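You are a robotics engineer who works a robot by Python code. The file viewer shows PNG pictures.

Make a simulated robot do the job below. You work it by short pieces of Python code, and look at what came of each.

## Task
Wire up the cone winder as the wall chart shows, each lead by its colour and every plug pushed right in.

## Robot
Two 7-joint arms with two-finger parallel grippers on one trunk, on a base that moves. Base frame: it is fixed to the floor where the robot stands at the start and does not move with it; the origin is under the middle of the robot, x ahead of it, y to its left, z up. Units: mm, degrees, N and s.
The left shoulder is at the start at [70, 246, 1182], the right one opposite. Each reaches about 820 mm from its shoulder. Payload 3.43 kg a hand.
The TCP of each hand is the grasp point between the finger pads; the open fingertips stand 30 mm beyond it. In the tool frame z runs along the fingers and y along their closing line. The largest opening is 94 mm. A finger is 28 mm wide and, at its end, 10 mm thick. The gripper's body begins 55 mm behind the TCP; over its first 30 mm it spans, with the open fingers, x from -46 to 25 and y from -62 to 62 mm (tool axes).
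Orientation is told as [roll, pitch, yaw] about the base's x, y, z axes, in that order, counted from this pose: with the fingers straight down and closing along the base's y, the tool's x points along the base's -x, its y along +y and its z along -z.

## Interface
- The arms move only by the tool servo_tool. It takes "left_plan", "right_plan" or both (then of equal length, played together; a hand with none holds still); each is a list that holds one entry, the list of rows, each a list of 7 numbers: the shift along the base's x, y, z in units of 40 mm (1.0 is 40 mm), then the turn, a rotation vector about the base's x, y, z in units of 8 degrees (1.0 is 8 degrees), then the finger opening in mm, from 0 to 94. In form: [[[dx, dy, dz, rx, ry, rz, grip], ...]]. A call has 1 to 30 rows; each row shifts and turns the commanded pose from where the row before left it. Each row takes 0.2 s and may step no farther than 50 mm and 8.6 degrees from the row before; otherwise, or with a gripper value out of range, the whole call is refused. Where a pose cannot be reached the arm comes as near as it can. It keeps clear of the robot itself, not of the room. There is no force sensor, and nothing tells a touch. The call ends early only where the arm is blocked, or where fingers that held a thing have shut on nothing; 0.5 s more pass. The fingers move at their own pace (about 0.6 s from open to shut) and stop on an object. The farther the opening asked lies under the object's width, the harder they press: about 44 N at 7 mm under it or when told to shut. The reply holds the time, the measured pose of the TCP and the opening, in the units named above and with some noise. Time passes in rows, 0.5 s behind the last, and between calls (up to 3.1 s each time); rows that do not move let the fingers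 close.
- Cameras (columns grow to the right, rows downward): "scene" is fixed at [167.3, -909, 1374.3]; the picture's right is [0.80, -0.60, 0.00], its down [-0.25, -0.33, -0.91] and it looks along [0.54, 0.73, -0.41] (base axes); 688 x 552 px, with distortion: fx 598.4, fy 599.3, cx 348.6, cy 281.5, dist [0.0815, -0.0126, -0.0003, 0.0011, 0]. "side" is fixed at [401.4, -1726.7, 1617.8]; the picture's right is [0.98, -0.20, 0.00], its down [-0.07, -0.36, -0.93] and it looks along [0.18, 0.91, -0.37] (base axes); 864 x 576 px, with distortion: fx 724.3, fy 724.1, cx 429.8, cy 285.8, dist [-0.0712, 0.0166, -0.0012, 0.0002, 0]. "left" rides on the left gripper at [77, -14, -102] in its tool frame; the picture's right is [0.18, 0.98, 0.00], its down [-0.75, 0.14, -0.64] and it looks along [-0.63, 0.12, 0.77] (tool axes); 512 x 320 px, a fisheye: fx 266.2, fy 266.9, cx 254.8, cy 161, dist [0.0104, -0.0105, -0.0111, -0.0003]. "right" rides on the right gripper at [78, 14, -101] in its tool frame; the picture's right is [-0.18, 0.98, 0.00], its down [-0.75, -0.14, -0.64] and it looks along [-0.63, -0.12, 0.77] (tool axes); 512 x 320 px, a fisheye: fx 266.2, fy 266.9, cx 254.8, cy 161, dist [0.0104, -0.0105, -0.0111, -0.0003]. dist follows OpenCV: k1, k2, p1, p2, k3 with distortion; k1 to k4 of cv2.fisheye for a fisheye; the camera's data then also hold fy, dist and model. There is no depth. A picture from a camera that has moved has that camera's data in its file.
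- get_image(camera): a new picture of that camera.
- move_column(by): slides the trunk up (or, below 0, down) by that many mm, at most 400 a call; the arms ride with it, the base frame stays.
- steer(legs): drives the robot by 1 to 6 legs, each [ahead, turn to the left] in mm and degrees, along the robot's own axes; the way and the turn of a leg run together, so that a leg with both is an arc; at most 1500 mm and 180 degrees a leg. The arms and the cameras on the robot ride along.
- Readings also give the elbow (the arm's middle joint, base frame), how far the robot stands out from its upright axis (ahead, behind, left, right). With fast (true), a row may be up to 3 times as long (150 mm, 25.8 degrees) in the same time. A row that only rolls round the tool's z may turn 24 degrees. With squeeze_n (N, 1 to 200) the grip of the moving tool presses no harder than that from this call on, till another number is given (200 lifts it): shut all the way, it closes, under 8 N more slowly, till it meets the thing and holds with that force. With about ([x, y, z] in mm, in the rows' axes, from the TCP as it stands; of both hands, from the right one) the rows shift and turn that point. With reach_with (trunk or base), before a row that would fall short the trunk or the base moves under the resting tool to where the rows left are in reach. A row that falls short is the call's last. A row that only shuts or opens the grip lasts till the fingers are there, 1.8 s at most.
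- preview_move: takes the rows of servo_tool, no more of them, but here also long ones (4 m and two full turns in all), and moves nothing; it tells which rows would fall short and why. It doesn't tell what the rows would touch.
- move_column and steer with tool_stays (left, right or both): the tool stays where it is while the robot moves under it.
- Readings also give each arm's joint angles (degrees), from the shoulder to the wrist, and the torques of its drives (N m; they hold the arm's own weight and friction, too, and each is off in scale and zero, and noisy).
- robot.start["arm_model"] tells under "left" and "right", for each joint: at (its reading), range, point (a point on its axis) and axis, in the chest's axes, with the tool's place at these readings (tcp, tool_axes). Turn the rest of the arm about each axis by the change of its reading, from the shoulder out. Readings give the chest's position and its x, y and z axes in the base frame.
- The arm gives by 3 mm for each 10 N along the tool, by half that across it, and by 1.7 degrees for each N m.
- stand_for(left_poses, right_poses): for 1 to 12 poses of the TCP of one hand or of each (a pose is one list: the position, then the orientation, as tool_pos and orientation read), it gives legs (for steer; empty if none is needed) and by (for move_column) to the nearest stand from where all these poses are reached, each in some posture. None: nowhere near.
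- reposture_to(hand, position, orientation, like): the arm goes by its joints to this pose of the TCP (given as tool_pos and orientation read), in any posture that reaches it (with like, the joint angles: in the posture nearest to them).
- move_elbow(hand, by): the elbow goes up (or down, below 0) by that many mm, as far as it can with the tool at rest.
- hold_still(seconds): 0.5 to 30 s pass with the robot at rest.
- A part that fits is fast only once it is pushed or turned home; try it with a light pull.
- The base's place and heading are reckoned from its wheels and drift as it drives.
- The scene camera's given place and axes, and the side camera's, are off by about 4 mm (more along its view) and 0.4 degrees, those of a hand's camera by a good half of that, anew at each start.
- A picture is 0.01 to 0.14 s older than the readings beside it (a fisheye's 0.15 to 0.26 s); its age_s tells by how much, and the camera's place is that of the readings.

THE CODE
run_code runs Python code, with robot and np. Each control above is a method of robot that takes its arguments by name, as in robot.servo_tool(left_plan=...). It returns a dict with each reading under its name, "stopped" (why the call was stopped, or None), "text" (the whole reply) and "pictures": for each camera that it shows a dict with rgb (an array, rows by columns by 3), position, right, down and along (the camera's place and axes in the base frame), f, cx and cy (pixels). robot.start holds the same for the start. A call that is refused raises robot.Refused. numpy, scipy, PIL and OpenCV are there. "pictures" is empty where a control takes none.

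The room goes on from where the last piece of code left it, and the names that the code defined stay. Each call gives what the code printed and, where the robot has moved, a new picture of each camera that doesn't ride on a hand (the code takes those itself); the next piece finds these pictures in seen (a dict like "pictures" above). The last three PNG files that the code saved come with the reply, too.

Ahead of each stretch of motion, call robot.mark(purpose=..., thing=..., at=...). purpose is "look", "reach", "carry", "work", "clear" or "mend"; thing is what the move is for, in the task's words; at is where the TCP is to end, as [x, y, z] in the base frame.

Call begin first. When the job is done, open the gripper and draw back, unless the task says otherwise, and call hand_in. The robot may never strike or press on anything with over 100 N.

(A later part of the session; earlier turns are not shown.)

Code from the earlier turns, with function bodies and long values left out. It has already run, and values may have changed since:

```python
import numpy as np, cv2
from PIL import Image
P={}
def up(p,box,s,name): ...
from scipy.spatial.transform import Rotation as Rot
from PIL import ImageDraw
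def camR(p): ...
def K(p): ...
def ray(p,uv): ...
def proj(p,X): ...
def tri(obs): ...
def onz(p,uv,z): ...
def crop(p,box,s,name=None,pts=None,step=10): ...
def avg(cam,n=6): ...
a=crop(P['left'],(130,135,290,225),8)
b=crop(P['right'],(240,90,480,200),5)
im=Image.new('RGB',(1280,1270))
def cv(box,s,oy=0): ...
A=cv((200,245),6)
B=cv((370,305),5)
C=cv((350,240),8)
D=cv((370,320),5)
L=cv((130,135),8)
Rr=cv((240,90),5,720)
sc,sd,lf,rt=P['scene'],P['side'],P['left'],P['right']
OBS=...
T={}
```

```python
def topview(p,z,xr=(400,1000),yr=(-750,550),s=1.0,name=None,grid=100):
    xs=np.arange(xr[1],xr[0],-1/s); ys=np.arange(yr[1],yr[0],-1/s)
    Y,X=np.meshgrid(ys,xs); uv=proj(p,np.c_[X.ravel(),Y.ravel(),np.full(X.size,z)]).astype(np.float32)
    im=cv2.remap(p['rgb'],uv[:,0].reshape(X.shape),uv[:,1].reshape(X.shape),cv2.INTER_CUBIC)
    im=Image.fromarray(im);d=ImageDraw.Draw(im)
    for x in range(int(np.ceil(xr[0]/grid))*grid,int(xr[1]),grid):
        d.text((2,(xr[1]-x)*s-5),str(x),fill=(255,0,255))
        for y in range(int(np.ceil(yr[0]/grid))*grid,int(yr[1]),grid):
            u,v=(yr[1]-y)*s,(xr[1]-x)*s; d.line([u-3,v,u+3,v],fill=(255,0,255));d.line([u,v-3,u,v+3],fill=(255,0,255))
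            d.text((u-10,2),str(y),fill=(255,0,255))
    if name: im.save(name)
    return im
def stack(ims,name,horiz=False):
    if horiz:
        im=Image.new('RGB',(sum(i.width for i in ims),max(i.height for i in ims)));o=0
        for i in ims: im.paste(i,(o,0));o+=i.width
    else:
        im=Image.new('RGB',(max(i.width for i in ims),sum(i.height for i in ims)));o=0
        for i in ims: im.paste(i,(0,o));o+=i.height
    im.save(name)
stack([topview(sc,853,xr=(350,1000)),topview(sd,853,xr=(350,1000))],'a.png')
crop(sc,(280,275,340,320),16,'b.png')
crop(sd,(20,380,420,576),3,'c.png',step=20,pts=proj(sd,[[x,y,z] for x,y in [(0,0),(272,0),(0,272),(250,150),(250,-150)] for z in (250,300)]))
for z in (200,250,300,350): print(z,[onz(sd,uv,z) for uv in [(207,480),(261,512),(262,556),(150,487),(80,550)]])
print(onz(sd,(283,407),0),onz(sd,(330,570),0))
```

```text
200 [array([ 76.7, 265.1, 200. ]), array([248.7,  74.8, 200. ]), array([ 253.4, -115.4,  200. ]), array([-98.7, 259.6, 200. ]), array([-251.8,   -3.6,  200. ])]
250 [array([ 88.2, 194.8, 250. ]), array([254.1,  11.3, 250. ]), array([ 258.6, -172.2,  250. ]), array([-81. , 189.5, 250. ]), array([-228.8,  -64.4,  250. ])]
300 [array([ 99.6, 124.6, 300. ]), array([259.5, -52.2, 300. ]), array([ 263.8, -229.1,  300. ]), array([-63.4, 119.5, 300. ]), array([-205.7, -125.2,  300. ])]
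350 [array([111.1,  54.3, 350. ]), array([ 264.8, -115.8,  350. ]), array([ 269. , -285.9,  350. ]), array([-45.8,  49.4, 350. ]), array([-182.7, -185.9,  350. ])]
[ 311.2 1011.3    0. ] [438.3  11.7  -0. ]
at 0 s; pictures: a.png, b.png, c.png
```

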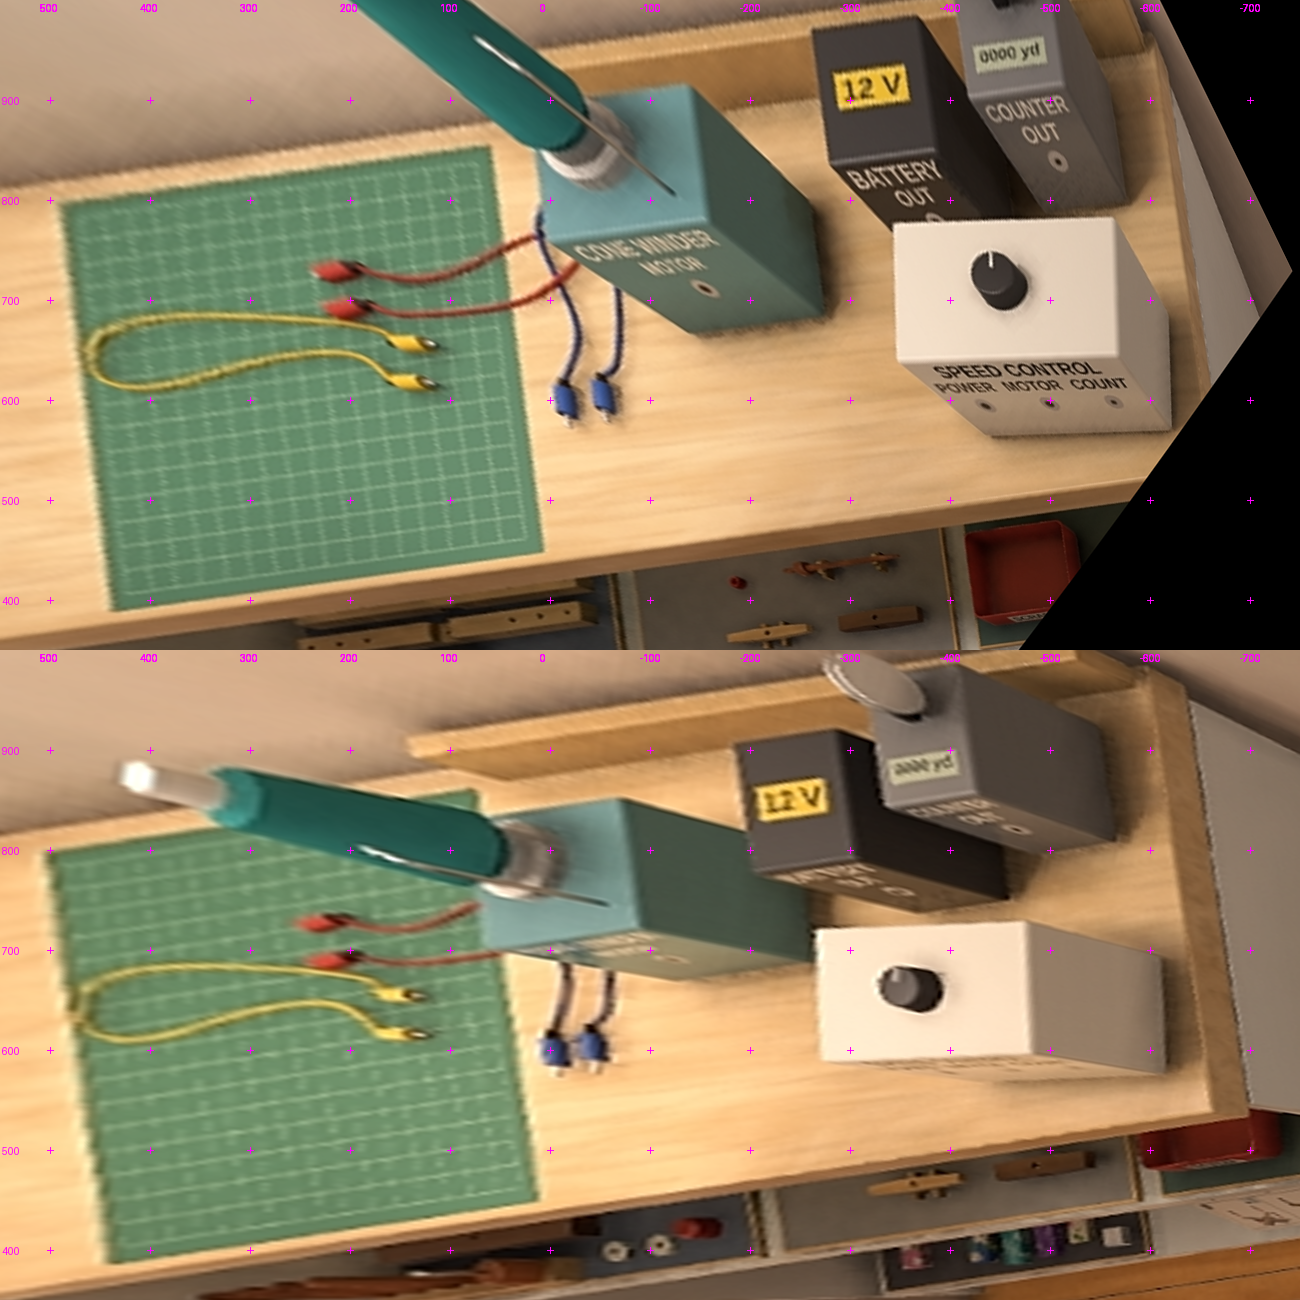

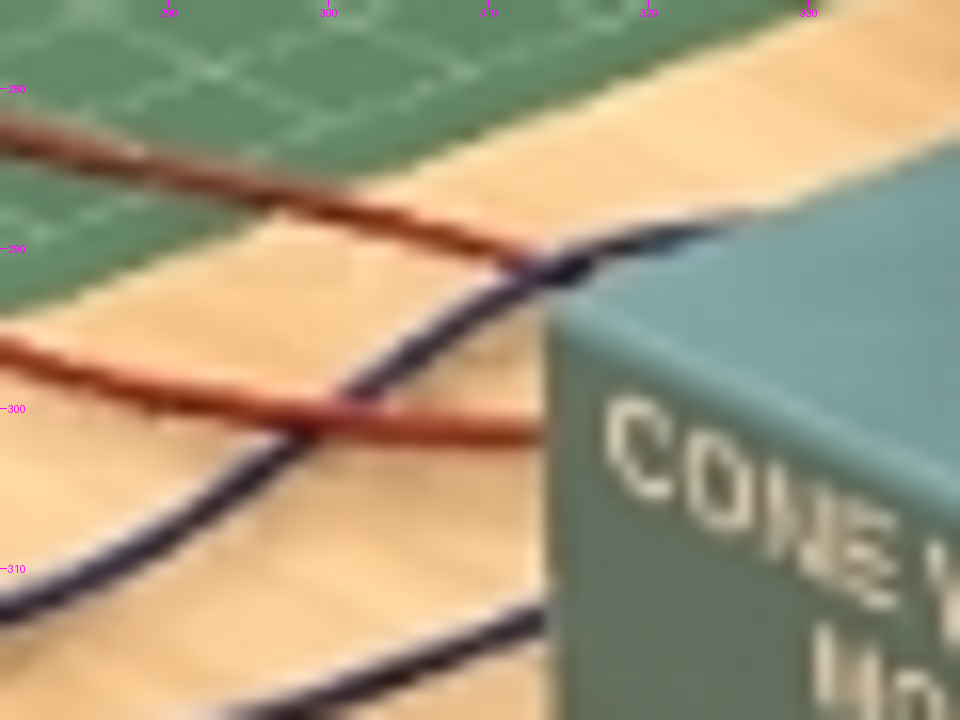

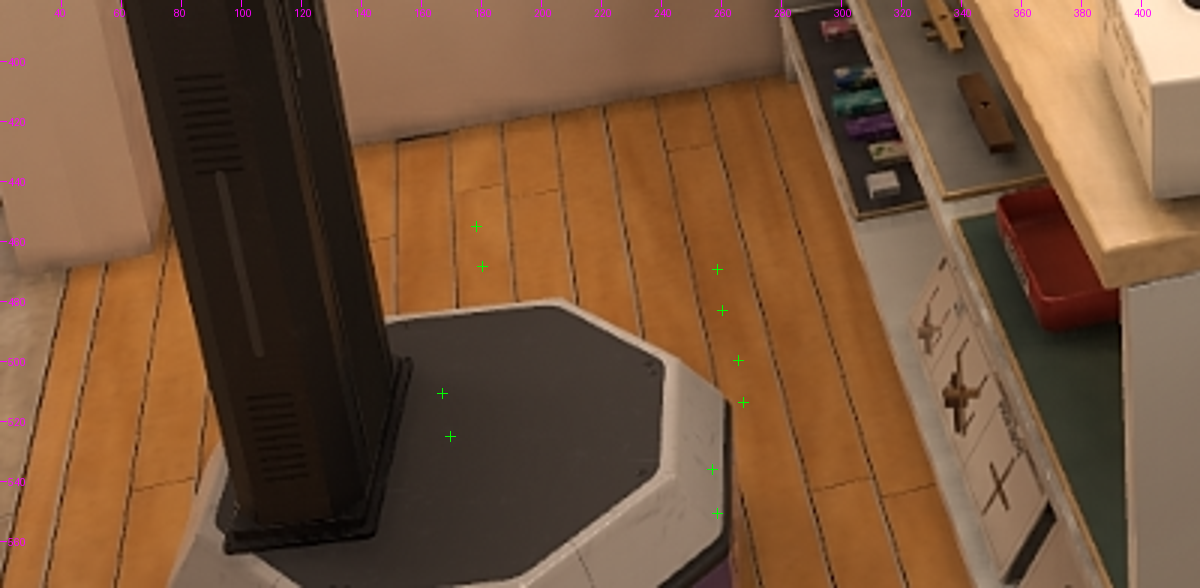

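```python
from scipy.optimize import least_squares
AM=robot.start['arm_model']
def fk(q,h='right'):
    m=AM[h];R=np.eye(3);t=np.zeros(3);pts=[]
    for i in range(7):
        a=np.array(m['axis'][i]);a=a/np.linalg.norm(a);p=np.array(m['point'][i])
        pts.append(R@p+t)
        Ri=Rot.from_rotvec(a*np.radians(q[i]-m['at'][i])).as_matrix()
        t=R@(p-Ri@p)+t;R=R@Ri
    return R@np.array(m['tcp'])+t,R@np.array(m['tool_axes']).T,np.array(pts)
R0=np.diag([-1.,1,-1])
def ori(rpy): return Rot.from_euler('xyz',rpy,degrees=True).as_matrix()@R0
def rpy(R): return Rot.from_matrix(R@R0.T).as_euler('xyz',degrees=True)
def Rz(a): return Rot.from_euler('z',a,degrees=True).as_matrix()
def handR(yaw,tilt): return ori([0,-tilt,yaw])
def ik(p,R,q0,h='right',w=0.02):
    rg=np.array(AM[h]['range'])
    def f(q):
        a,B,pts=fk(q,h)
        return np.r_[a-p,Rot.from_matrix(B@R.T).as_rotvec()*300,w*(q-q0)*np.array([1,1,1,.3,.3,.3,.1])]
    s=least_squares(f,np.clip(q0,rg[:,0]+1,rg[:,1]-1),bounds=(rg[:,0]-np.r_[0,0,0,0,0,0,100],rg[:,1]+np.r_[0,0,0,0,0,0,100]),max_nfev=60)
    return s.x,np.linalg.norm(s.fun[:6])
tg={'b2':((603,-59,858),188,20),'COUNT':((555,-584,888),2,20),'counter':((780,-534,888),9,15),'r1':((688,201,859),95,20),'POWER':((550,-468,888),2,20),'batt':((723,-420,888),8,0),'y1':((615,137,859),-95,15),'y2':((654,137,859),-95,22),'winder':((660,-202,888),8,22)}
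q0=np.array(AM['right']['at'])
for base,hd,cz in [((125,0),0,1181),((125,15),15,1181),((125,25),25,1181),((120,40),35,1181)]:
    print(base,hd,cz)
    for k,(p,yaw,t) in tg.items():
        R=handR(yaw,t);tcp=np.array(p)-24*R[:,2]
        pc=Rz(-hd)@(tcp-np.r_[base,cz]);Rc=Rz(-hd)@R
        q,e=ik(pc,Rc,q0)
        print('  ',k,q.round(0),round(e,1),(Rz(hd)@fk(q)[2][3]+np.r_[base,cz]).round(0))
poses=[list(np.array(p)-24*handR(y,t)[:,2])+[0,-t,y] for p,y,t in tg.values()]
print(robot.stand_for(right_poses=[[float(v) for v in p] for p in poses])['text'])
```

```text
(125, 0) 0 1181
   b2 [111.  -1.  33.  74.  -7. -78. 232.] 0.0 [ 473. -224. 1262.]
   COUNT [138. 112.  41.  98. -79. -83.  15.] 0.0 [ 152. -523. 1100.]
   counter [ 99.  40.  32.  35. -14. -66. -14.] 0.0 [ 428. -421. 1191.]
   r1 [ 76. -23.  90.  24. -62. -78. -29.] 11.3 [ 443. -106. 1121.]
   POWER [134. 112.  39. 119. -88. -83.  36.] 0.0 [ 145. -521. 1101.]
   batt [113.  39.  29.  64. -29. -72.  16.] 0.0 [ 421. -418. 1248.]
   y1 [  75.  -23.   90.   40.  -69. -118.  199.] 12.7 [ 441. -106. 1115.]
   y2 [  75.  -23.   90.   37.  -71. -121.  197.] 49.8 [ 442. -106. 1117.]
   winder [126.  35.  30. 112. -88. -41.  77.] 0.0 [ 408. -402. 1304.]
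(125, 15) 15 1181
   b2 [ 114.   30.   36.   96.  -29.  -74. -115.] 0.0 [ 527. -268. 1266.]
   COUNT [ 136.  139.   66.   99.  -82. -102.    9.] 0.0 [ 184. -443. 1030.]
   counter [121.  69.  19.  53. -30. -62. -12.] 0.0 [ 431. -435. 1215.]
   r1 [104.  -0.  41.  63. -20. -48. -34.] 0.0 [ 528. -111. 1228.]
   POWER [127. 144.  61. 122. -86. -97.  26.] 0.0 [ 147. -434. 1038.]
   batt [136.  71.  17.  79. -48. -77.  23.] 0.0 [ 415. -442. 1235.]
   y1 [107.  -9.  42.  68. -28. -82. 191.] 0.0 [ 506.  -69. 1244.]
   y2 [ 98. -15.  41.  46. -23. -99. 190.] 0.0 [ 497.  -42. 1195.]
   winder [148.  69.   9. 126. -98. -56.  79.] 0.0 [ 405. -444. 1256.]
(125, 25) 25 1181
   b2 [ 124.   47.   26.  107.  -36.  -72. -113.] 0.1 [ 548. -274. 1273.]
   COUNT [120. 147.  78.  95. -77. -95.   0.] 0.0 [ 194. -415. 1061.]
   counter [146. 101.  34.  56. -67. -83.  -1.] 0.0 [ 411. -430. 1134.]
   r1 [110.  18.  39.  81. -32. -41. -28.] 0.0 [ 569. -116. 1254.]
   POWER [ 82. 147.  75. 120. -76. -59.  11.] 0.0 [ 164. -429. 1204.]
   batt [ 142.  108.   41.   84.  -69. -109.   34.] 0.0 [ 388. -435. 1111.]
   y1 [116.   1.  33.  85. -28. -70. 191.] 0.0 [ 534.  -46. 1287.]
   y2 [106.   2.  39.  69. -29. -89. 194.] 0.0 [ 547.  -41. 1240.]
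   winder [ 128.  117.   41.  133. -100.  -88.   68.] 0.0 [ 335. -442. 1092.]
(120, 40) 35 1181
   b2 [ 143.   70.    8.  116.  -46.  -80. -106.] 0.0 [ 543. -295. 1245.]
   COUNT [ 116.   63.  -86.   85. -111.   87.   37.] 0.0 [ 553. -288. 1225.]
   counter [145. 116.  62.  50. -83. -98.  -6.] 0.0 [ 436. -372. 1090.]
   r1 [116.  36.  33.  95. -44. -37. -21.] 0.0 [ 597. -119. 1266.]
   POWER [  22.  142.   73.  113. -164.   23.   83.] 0.0 [ 360. -336. 1374.]
   batt [ 140.  126.   61.   83.  -75. -125.   32.] 0.0 [ 393. -374. 1057.]
   y1 [121.  18.  29.  99. -38. -67. 197.] 0.0 [ 570.  -40. 1303.]
   y2 [115.  15.  29.  86. -31. -79. 195.] 0.0 [ 573.  -20. 1279.]
   winder [121. 141.  55. 136. -99. -92.  55.] 0.0 [ 293. -385. 1060.]
legs: [[150.0, 0.0], [0.0, 30.0]]
by: 0.0
at 0 s; pictures: scene, side
```

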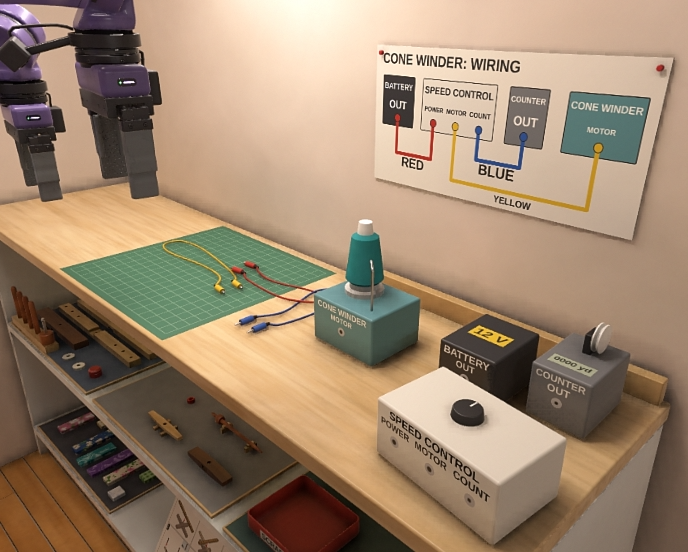

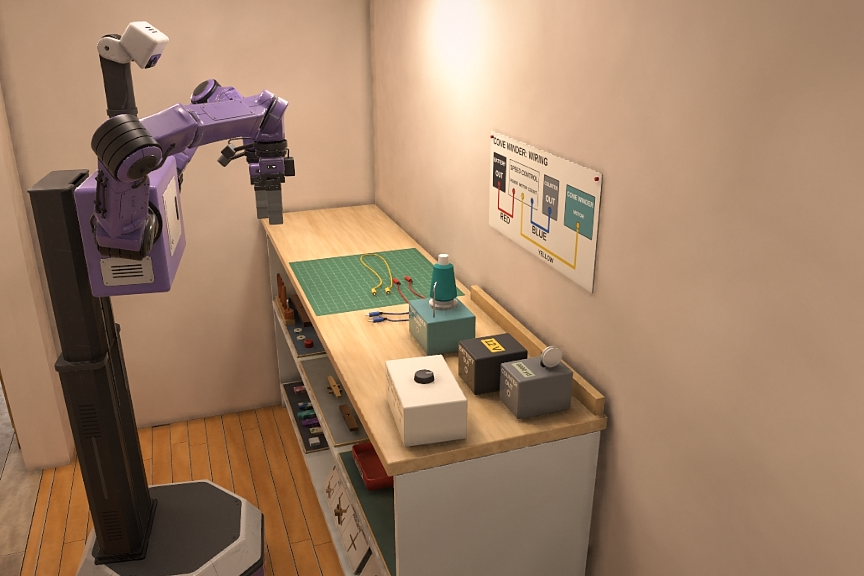

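```python
def state():
    r=robot.get_image(camera='right');return r
def longrows(p0,Rs,wps,g=94):
    rows=[];p=np.array(p0,float);R=Rs
    for q,Q in wps:
        rows.append([float(v) for v in np.r_[(q-p)/40,Rot.from_matrix(Q@R.T).as_rotvec(degrees=True)/8,g]]);p=q;R=Q
    return rows
def emu(base,hd,seq,dz=0,h='right'):
    w=[]
    for p,yaw,t in seq:
        R=handR(yaw,t);tcp=np.array(p)-24*R[:,2]
        w.append((Rz(-hd)@(tcp-np.r_[base,dz]),Rz(-hd)@R))
    s=robot.start
    r=robot.preview_move(**{h+'_plan':[longrows(s[h+'_tool_pos'],ori(s[h+'_orientation']),w)]})
    return r
r=emu((125,15),15,[((560,-80,1000),90,10),tg['b2'],((540,-200,950),90,10),tg['COUNT'],((560,-580,1050),5,10),((770,-534,1050),9,15),tg['counter']])
print(r['text'],r.keys())
for hd in (10,15,20):
  for t in (0,15):
    print(hd,t,emu((125,15),hd,[((615,137,859),-95,t)])['text'])
base,hd,cz=(125,15),15,1181
for k,(p,yaw,t) in tg.items():
    R=handR(yaw,t);tcp=np.array(p)-24*R[:,2]
    pc=Rz(-hd)@(tcp-np.r_[base,cz]);Rc=Rz(-hd)@R
    q,e=ik(pc,Rc,np.array([140,40,35,90,-130,90,0.]));q2,e2=ik(pc,Rc,np.array([140,0,0,90,-30,-90,100.]))
    print('  ',k,q.round(0),round(e,1),q2.round(0),round(e2,1))
```

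```text
every row is in reach dict_keys(['stopped', 'text', 'every row is in reach', 'pictures'])
10 0 every row is in reach
10 15 right hand would fall short: row 1 (row 1: the arm would meet the robot's body; short by 27.0 mm and 7.0 degrees; another posture of the arm reaches the last pose; with reach_with the robot looks for a place from which the rows are in reach)
15 0 every row is in reach
15 15 right hand would fall short: row 1 (row 1: the arm would meet the robot's body; short by 13.0 mm and 4.0 degrees; another posture of the arm reaches the last pose; with reach_with the robot looks for a place from which the rows are in reach)
20 0 every row is in reach
20 15 every row is in reach
   b2 [ 125.  -23.  -12.   96. -164.   66.  -29.] 0.0 [127.  -1.   6.  96.  15. -59. 208.] 0.0
   COUNT [ 140.   38.  -66.   99. -124.   50.   55.] 0.0 [ 136.   37.  -66.   99. -121.   53.   53.] 0.0
   counter [ 116.   41.  -32.   53. -164.   57.  104.] 0.0 [122.  50. -18.  53.  19. -54. -35.] 0.0
   r1 [ 113.  -21.    7.   63. -164.   48.   90.] 0.0 [112. -16.  16.  63.  25. -45. -59.] 0.0
   POWER [ 146.   25.  -59.  122. -106.   37.   47.] 0.0 [ 141.   23.  -59.  122. -104.   41.   45.] 0.0
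   batt [ 122.   19.  -38.   79. -164.   57.  114.] 0.0 [132.  34. -23.  79.   9. -52. -16.] 0.0
   y1 [ 131.  -23.   10.   95. -164.   38.  -77.] 124.4 [116. -23.  23.  68.  -4. -71. 175.] 0.0
   y2 [ 126.  -23.    3.   88. -164.   43.  -82.] 160.0 [103. -23.  23.  46.  -5. -92. 181.] 0.0
   winder [ 150.   40.   -4.  126. -102.  -27.   87.] 0.0 [ 148.   24.   -9.  126. -115.  -11.  103.] 0.0
at 0 s; pictures: scene, side
```

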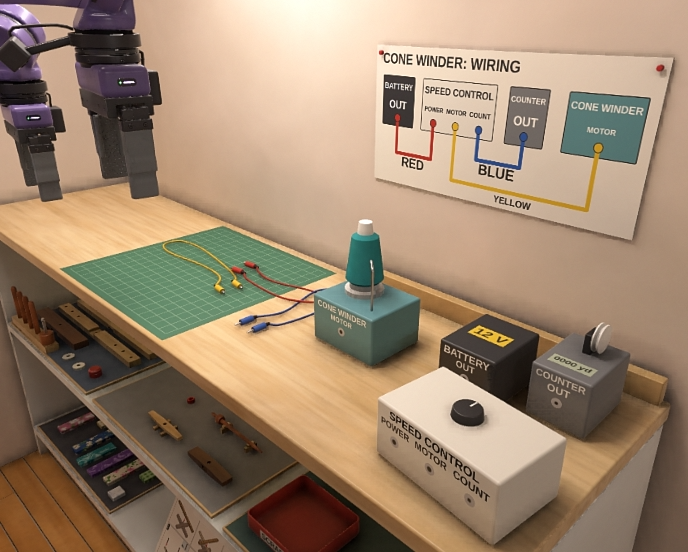

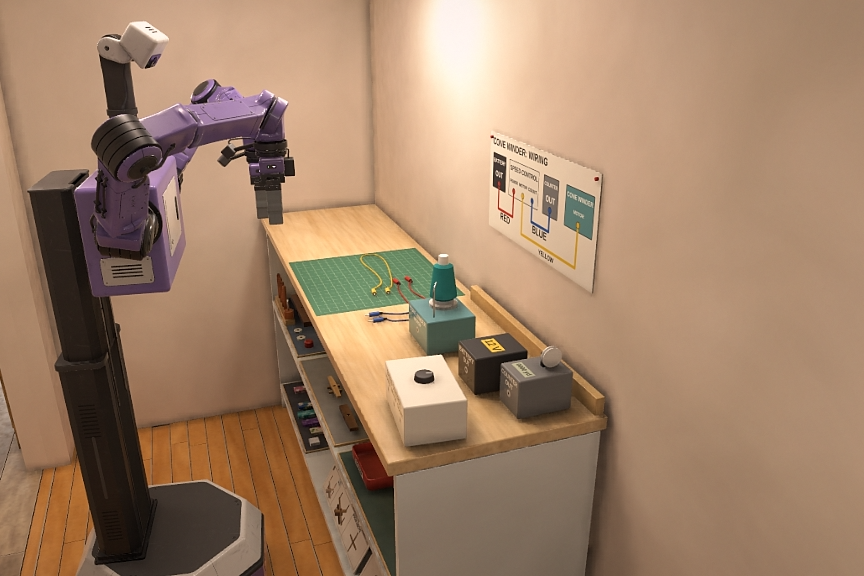

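```python
for hd in (16,20,24):
    base=(122,125*np.sin(np.radians(hd/2)))
    seq=[((560,-80,1000),90,10),((598,-18,858),185,12),((540,-200,950),90,10),((555,-584,888),2,12),((560,-300,1000),50,10),((570,-130,858),100,12),((560,-580,1050),5,10),((770,-534,1050),9,12),tg['counter'],((700,-500,1100),9,12),((560,-200,1050),50,12),tg['r1'],((560,-200,950),50,12),((550,-468,888),2,12),((600,0,858),90,0),((600,-350,1000),10,0),tg['batt'],((580,-300,1000),-10,0),((615,137,859),-95,20),((560,-100,950),-20,20),tg['winder'],((560,-100,950),-20,20),((654,137,859),-95,5),((560,-100,950),-20,10),((552,-526,888),2,5)]
    print(hd,emu(base,hd,seq)['text'])
s=robot.start
pts=[]
for h in ('left','right'):
    p=np.array(s[h+'_tool_pos']);R=ori(s[h+'_orientation'])
    pts+=[p+R@np.array([x,y,z]) for x in (-14,14) for y in (-47,47) for z in (0,30)]
crop(sc,(0,60,180,210),7,'a.png',pts=proj(sc,pts))
crop(sd,(200,110,310,235),8,'b.png',pts=proj(sd,pts))
crop(rt,(0,0,512,320),3,'c.png',pts=proj(rt,pts[8:]),step=20)
```

```text
Traceback (most recent call last):
  File "code8", line 5, in <module>
    print(hd,emu(base,hd,seq)['text'])
             ~~~^^^^^^^^^^^^^
  File "code7", line 15, in emu
    r=robot.preview_move(**{h+'_plan':[longrows(s[h+'_tool_pos'],ori(s[h+'_orientation']),w)]})
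Refused: row 14 goes too far
at 0 s; pictures: scene, side
```

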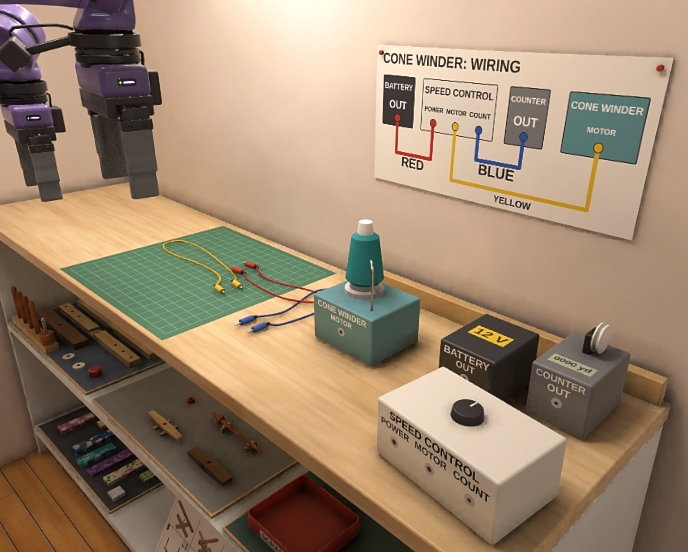

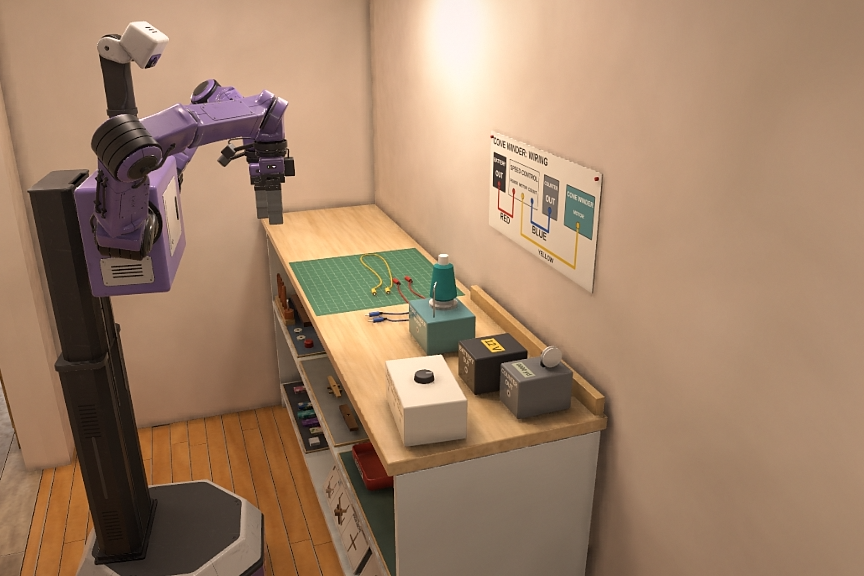

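```python
for hd in (16,20,24):
    base=(122,125*np.sin(np.radians(hd/2)))
    for part in (seq[:10],seq[10:18],seq[18:]):
        print(hd,emu(base,hd,part)['text'])
s=robot.start
pts=[]
for h in ('left','right'):
    p=np.array(s[h+'_tool_pos']);R=ori(s[h+'_orientation'])
    pts+=[p+R@np.array([x,y,z]) for x in (-14,14) for y in (-47,47) for z in (0,30)]
stack([crop(sc,(0,60,180,210),5,pts=proj(sc,pts)),crop(sd,(200,110,310,235),6,pts=proj(sd,pts))],'a.png',True)
crop(rt,(0,0,512,320),3,'c.png',pts=proj(rt,pts[8:]),step=20)
```

```text
16 every row is in reach
16 every row is in reach
16 right hand would fall short: row 1 (row 1: the arm would meet the robot's body; short by 24.0 mm and 7.0 degrees; another posture of the arm reaches the last pose; with reach_with the robot looks for a place from which the rows are in reach)
20 every row is in reach
20 every row is in reach
20 right hand would fall short: row 1, 2, 4 (row 1: the arm would meet the robot's body; short by 12.0 mm and 4.0 degrees; another posture of the arm reaches the last pose; with reach_with the robot looks for a place from which the rows are in reach)
24 every row is in reach
24 every row is in reach
24 right hand would fall short: row 2, 3, 4, 7 (row 2: joint 4 at its end (1 is at the shoulder); short by 30.0 mm and 8.0 degrees; another posture of the arm reaches the last pose; with reach_with the robot looks for a place from which the rows are in reach)
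at 0 s; pictures: scene, side, a.png, c.png
```

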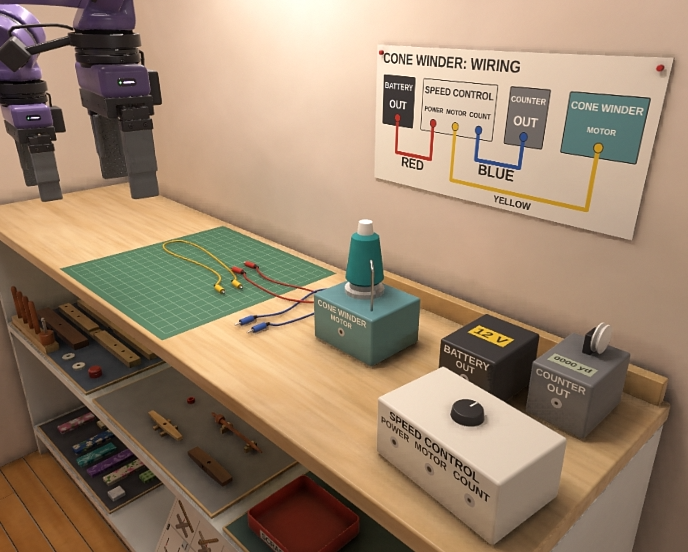

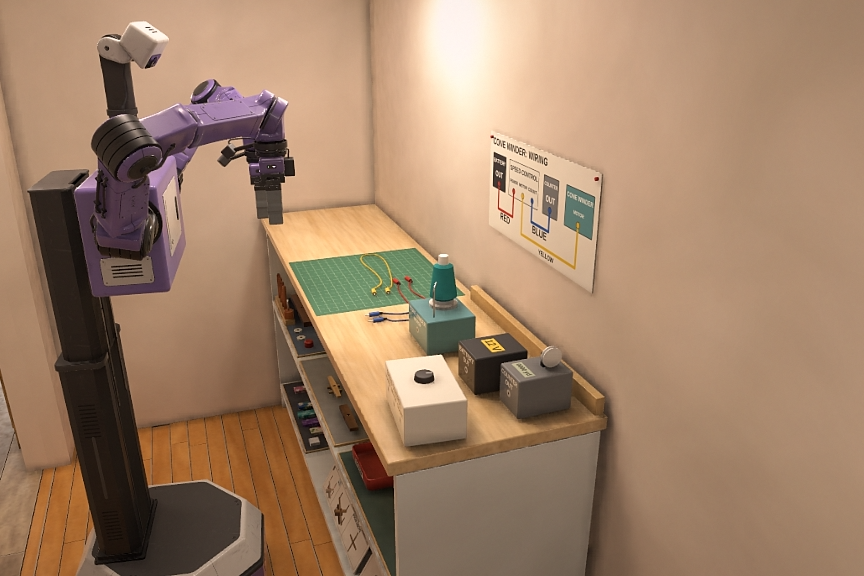

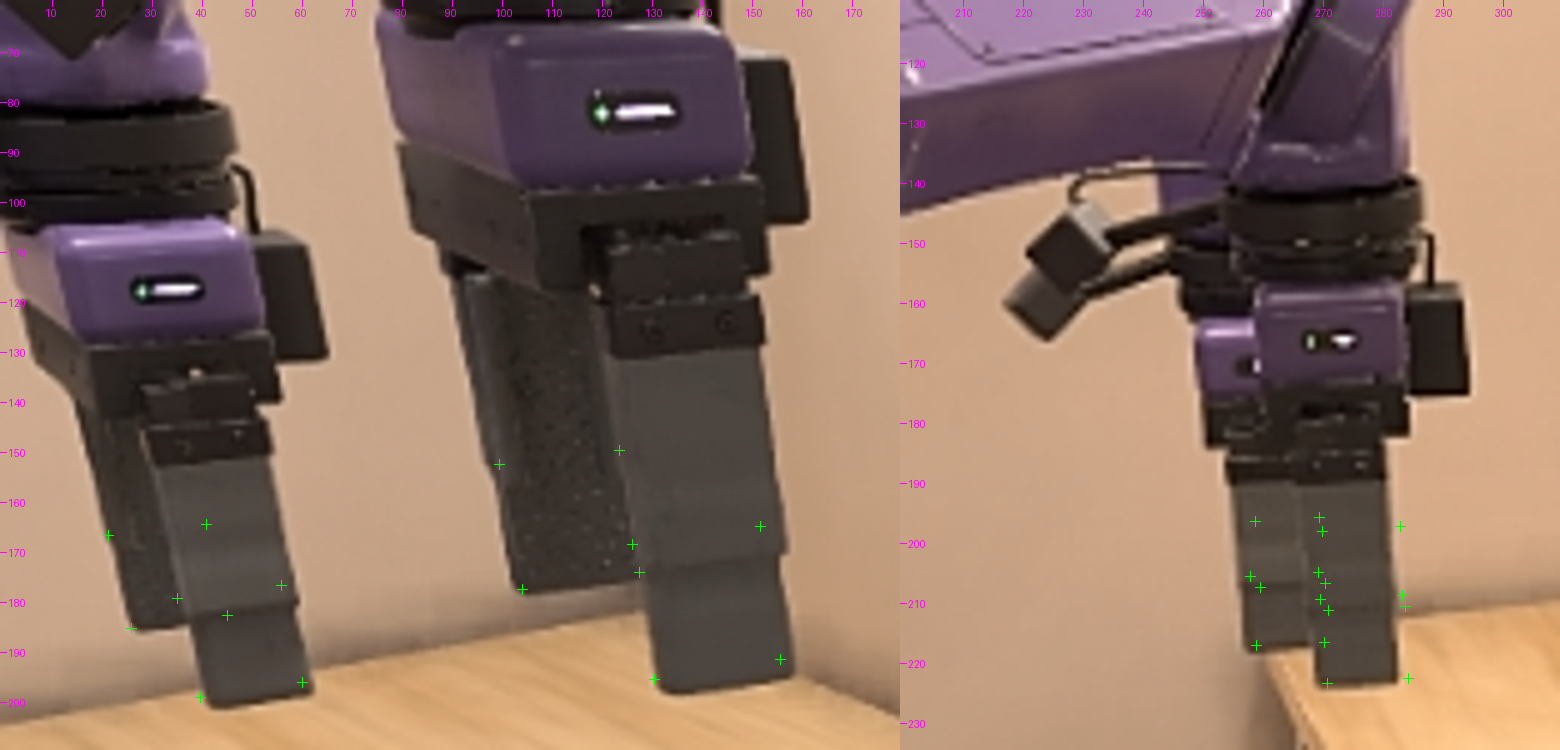

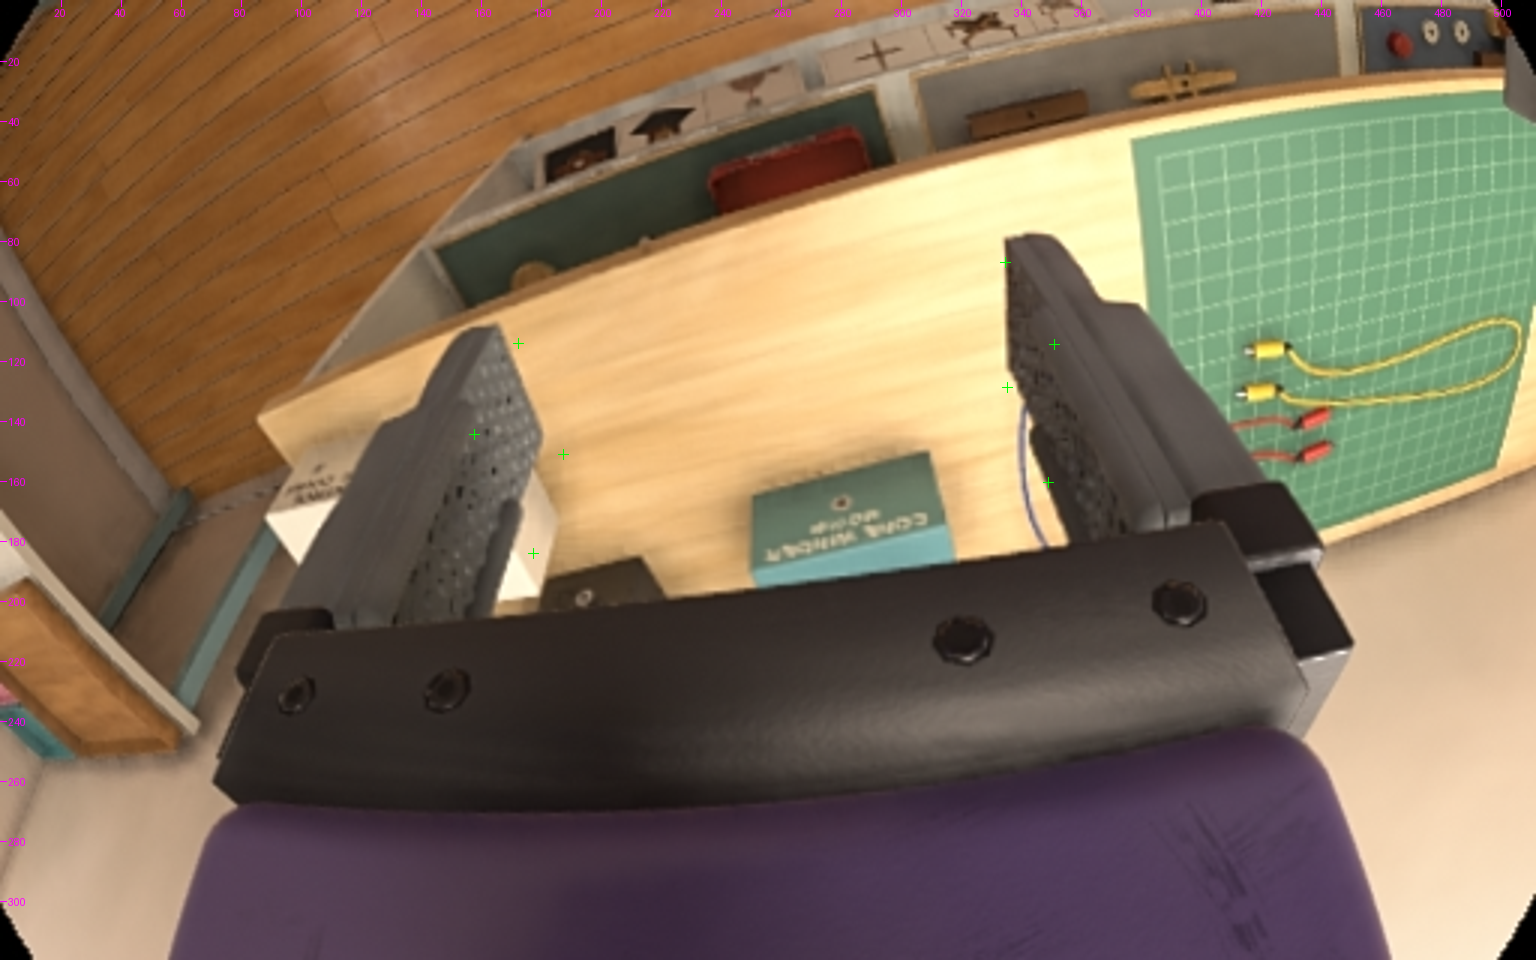

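```python
V={}
def snap(name,n=4,cam='right'):
    rs=[robot.get_image(camera=cam) for _ in range(n)]
    ps=[r['pictures'][cam] for r in rs]
    p=dict(ps[0]); p['rgb']=np.mean([q['rgb'].astype(float) for q in ps],0).round().astype(np.uint8)
    for k in ['position','right','down','along']: p[k]=np.mean([q[k] for q in ps],0)
    p['keys']=list(rs[0].keys())
    if 'right_tool_pos' in rs[0]:
        p['tcp']=np.mean([r['right_tool_pos'] for r in rs],0)
        p['R']=Rot.from_matrix([ori(r['right_orientation']) for r in rs]).mean().as_matrix()
        p['open']=np.mean([r['right_opening'] for r in rs])
    V[name]=p;return p
p=snap('r0');print(p['keys'],p['position'],rt['position'])
robot.mark(purpose='reach',thing='blue lead',at=[540,-63,1214])
r=robot.steer(legs=[[125,17]]);print(r['text'])
p=snap('r1');crop(p,(0,0,512,320),3,'a.png',step=20)
p=snap('l1',cam='left');crop(p,(0,0,512,320),3,'b.png',step=20)
```

```text
['stopped', 'text', 'taken', 'pictures'] [ 295.6 -185.9 1316. ] [ 295.6 -185.9 1316. ]
clock: 2.1
left_tool_pos: [408.1, 233.5, 1137.9]
left_orientation: [0.0, 0.0, 16.8]
left_opening: 94.1
left_joint angles: [145.6, 44.8, 63.6, 128.4, 99.6, 97.5, -138.5]
left_joint torques: [7.45, -0.9, 5.67, -4.02, -0.08, -0.1, 0.07]
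left_elbow: [199.2, 490.2, 1359.5]
right_tool_pos: [537.9, -65.5, 1215.0]
right_orientation: [0.1, -0.1, 16.9]
right_opening: 94.0
right_joint angles: [167.3, 45.8, 43.6, 116.8, -6.6, -107.9, 83.3]
right_joint torques: [8.77, -4.35, 4.85, -6.01, 0.12, 0.04, -0.01]
right_elbow: [381.5, -363.2, 1387.9]
trunk travel left (down, up): [-762.0, 78.0]
robot x, y, heading: [124.2, 18.5, 16.9]
stands out: [427.0, 272.0, 504.0, 518.0]
chest position: [121.1, 17.7, 1181.4]
chest axes: [[0.957, 0.2901, 0.0008], [-0.2901, 0.957, 0.0004], [-0.0006, -0.0006, 1.0]]
at 2 s; pictures: scene, side, a.png, b.png
```

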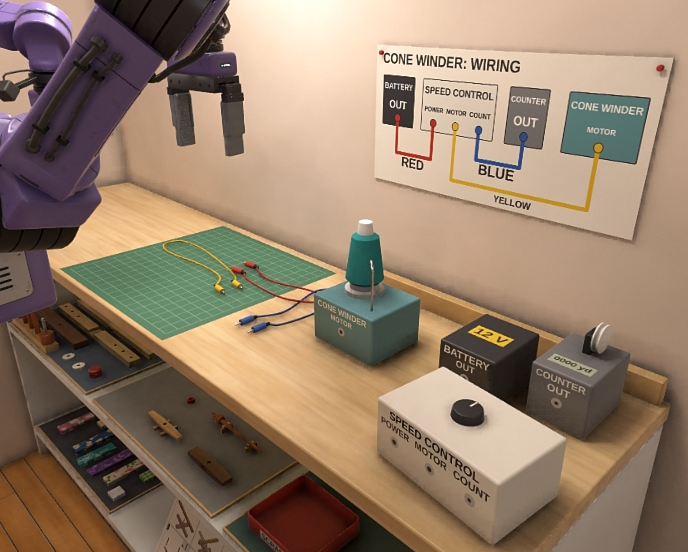

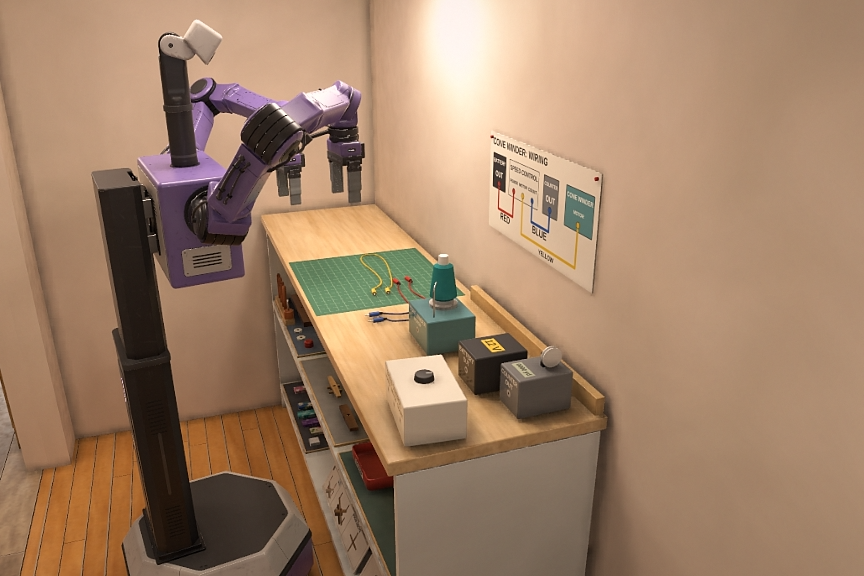

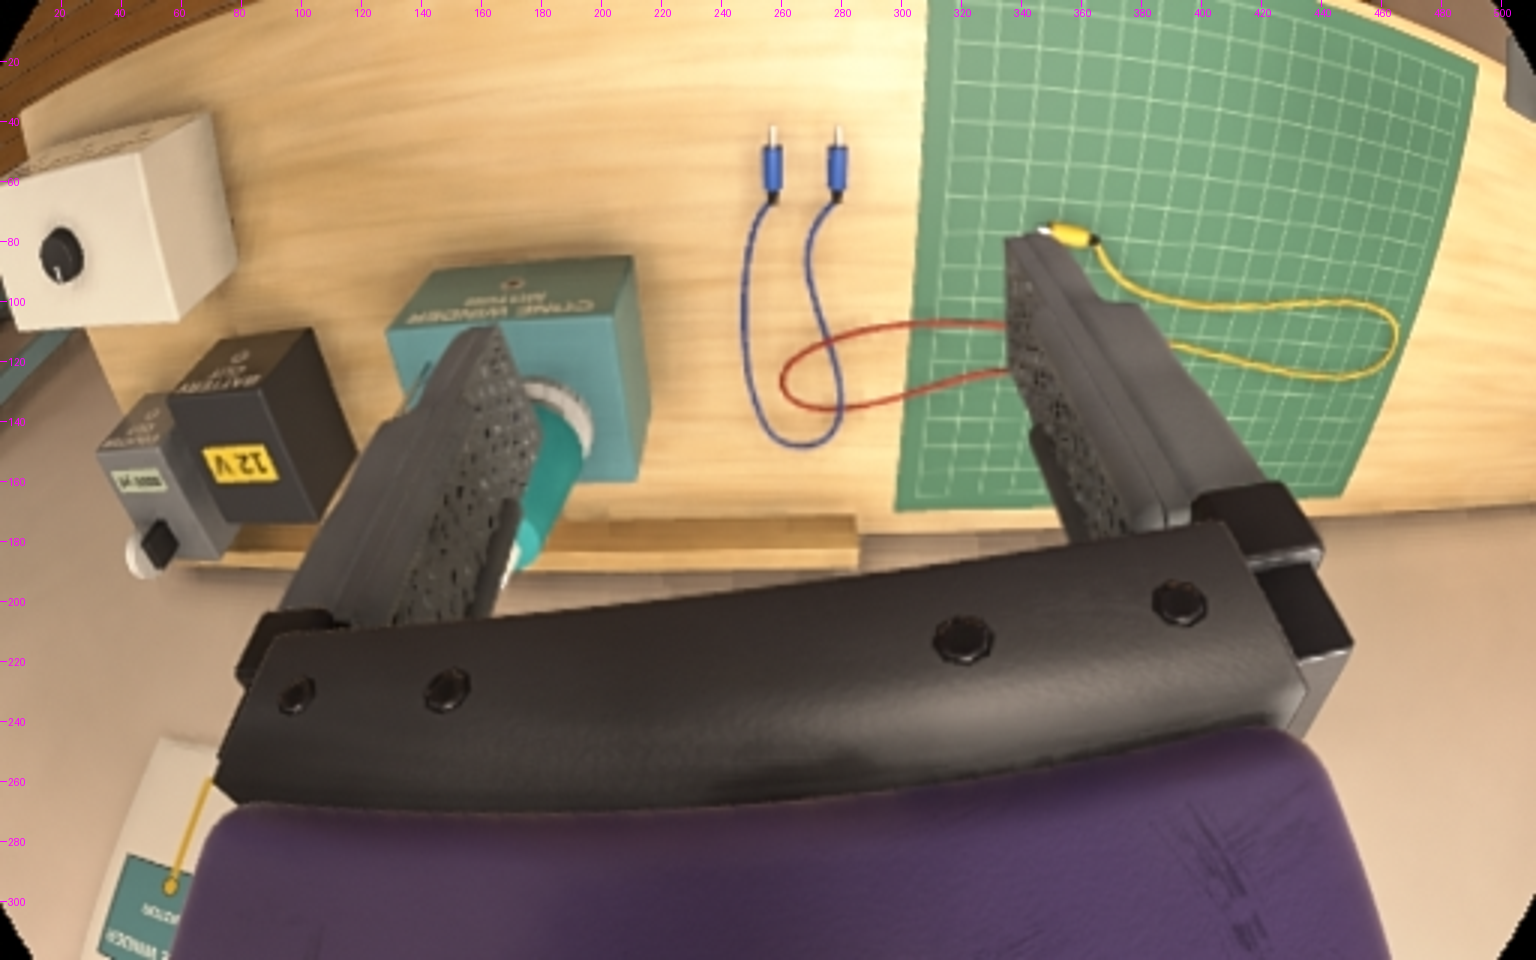

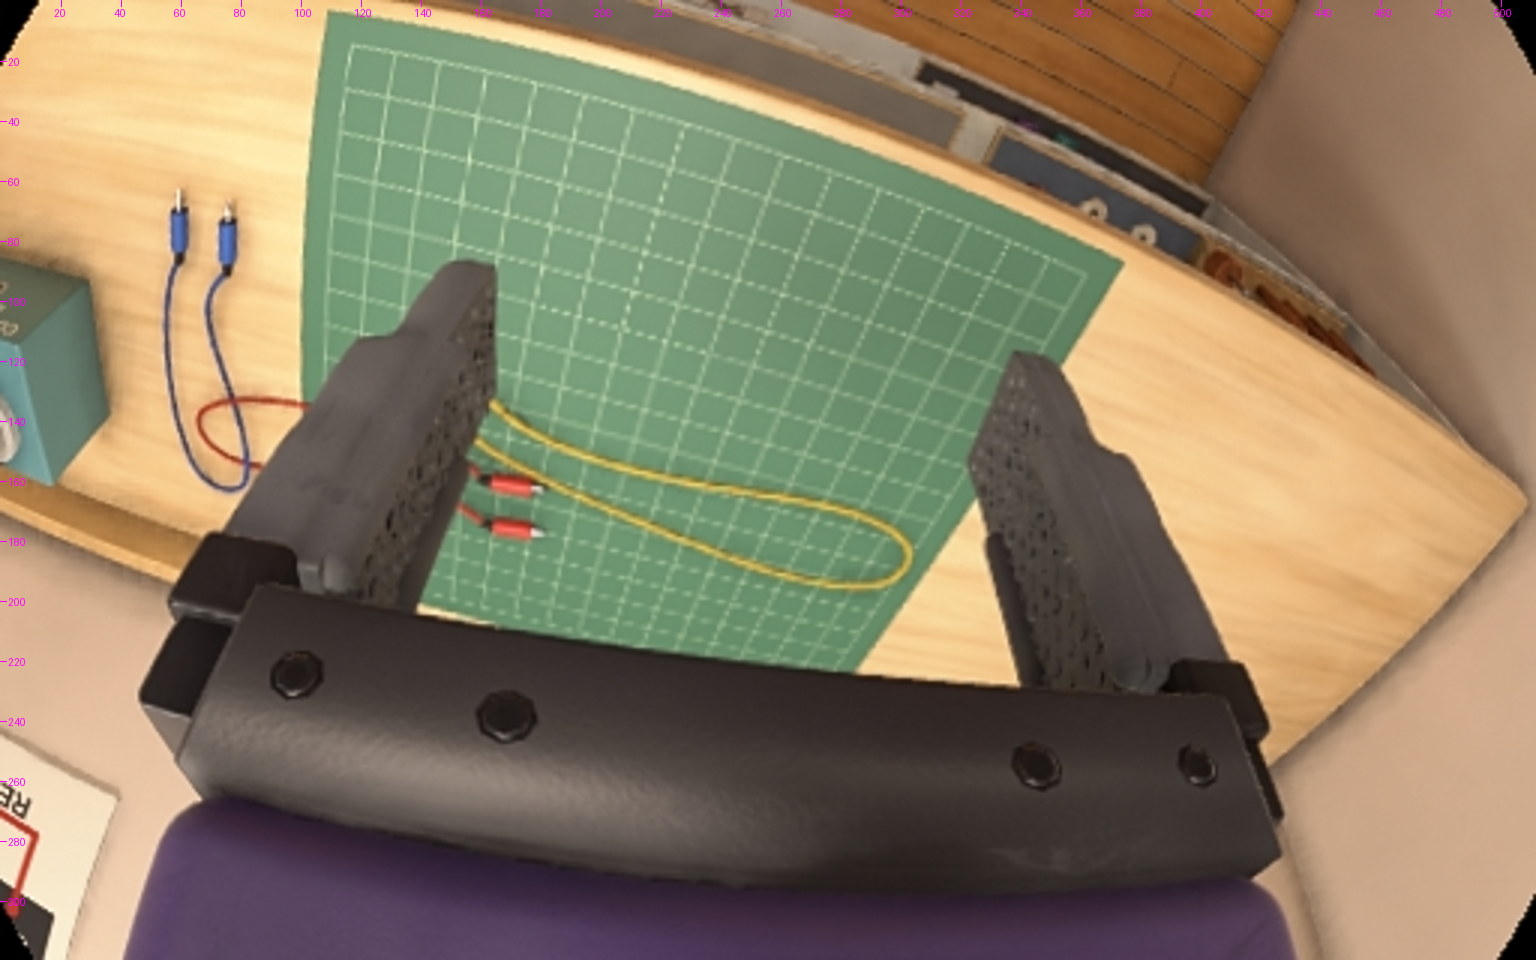

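```python
V['sc0']=sc;V['sd0']=sd;V['l0']=lf
snap('sc1',cam='scene');snap('sd1',cam='side')
LAST=r
LOG=[(robot.start,V['r0']),(r,V['r1'])]
def matview(p,mat,s=2):
    x0,y0,yaw,z=mat[:4]
    a=np.arange(-20,440,1/s);b=np.arange(-20,460,1/s);Bb,Aa=np.meshgrid(b,a)
    X=np.c_[Aa.ravel(),Bb.ravel(),0*Aa.ravel()]@Rz(yaw).T+[x0,y0,z]
    uv=proj(p,X).astype(np.float32)
    return cv2.remap(p['rgb'],uv[:,0].reshape(Aa.shape),uv[:,1].reshape(Aa.shape),cv2.INTER_CUBIC)
mat=[447,8,7.4,853]
ims=[matview(V[k],mat,1) for k in ['l0','l1','r0','r1','sc0','sd0']]
Image.fromarray(np.vstack([np.hstack(ims[:3]),np.hstack(ims[3:])])).save('a.png')
crop(V['r1'],(230,30,350,160),9,'b.png')
crop(V['r1'],(0,20,230,200),6,'c.png')
```

```text
at 2 s; pictures: a.png, b.png, c.png
```

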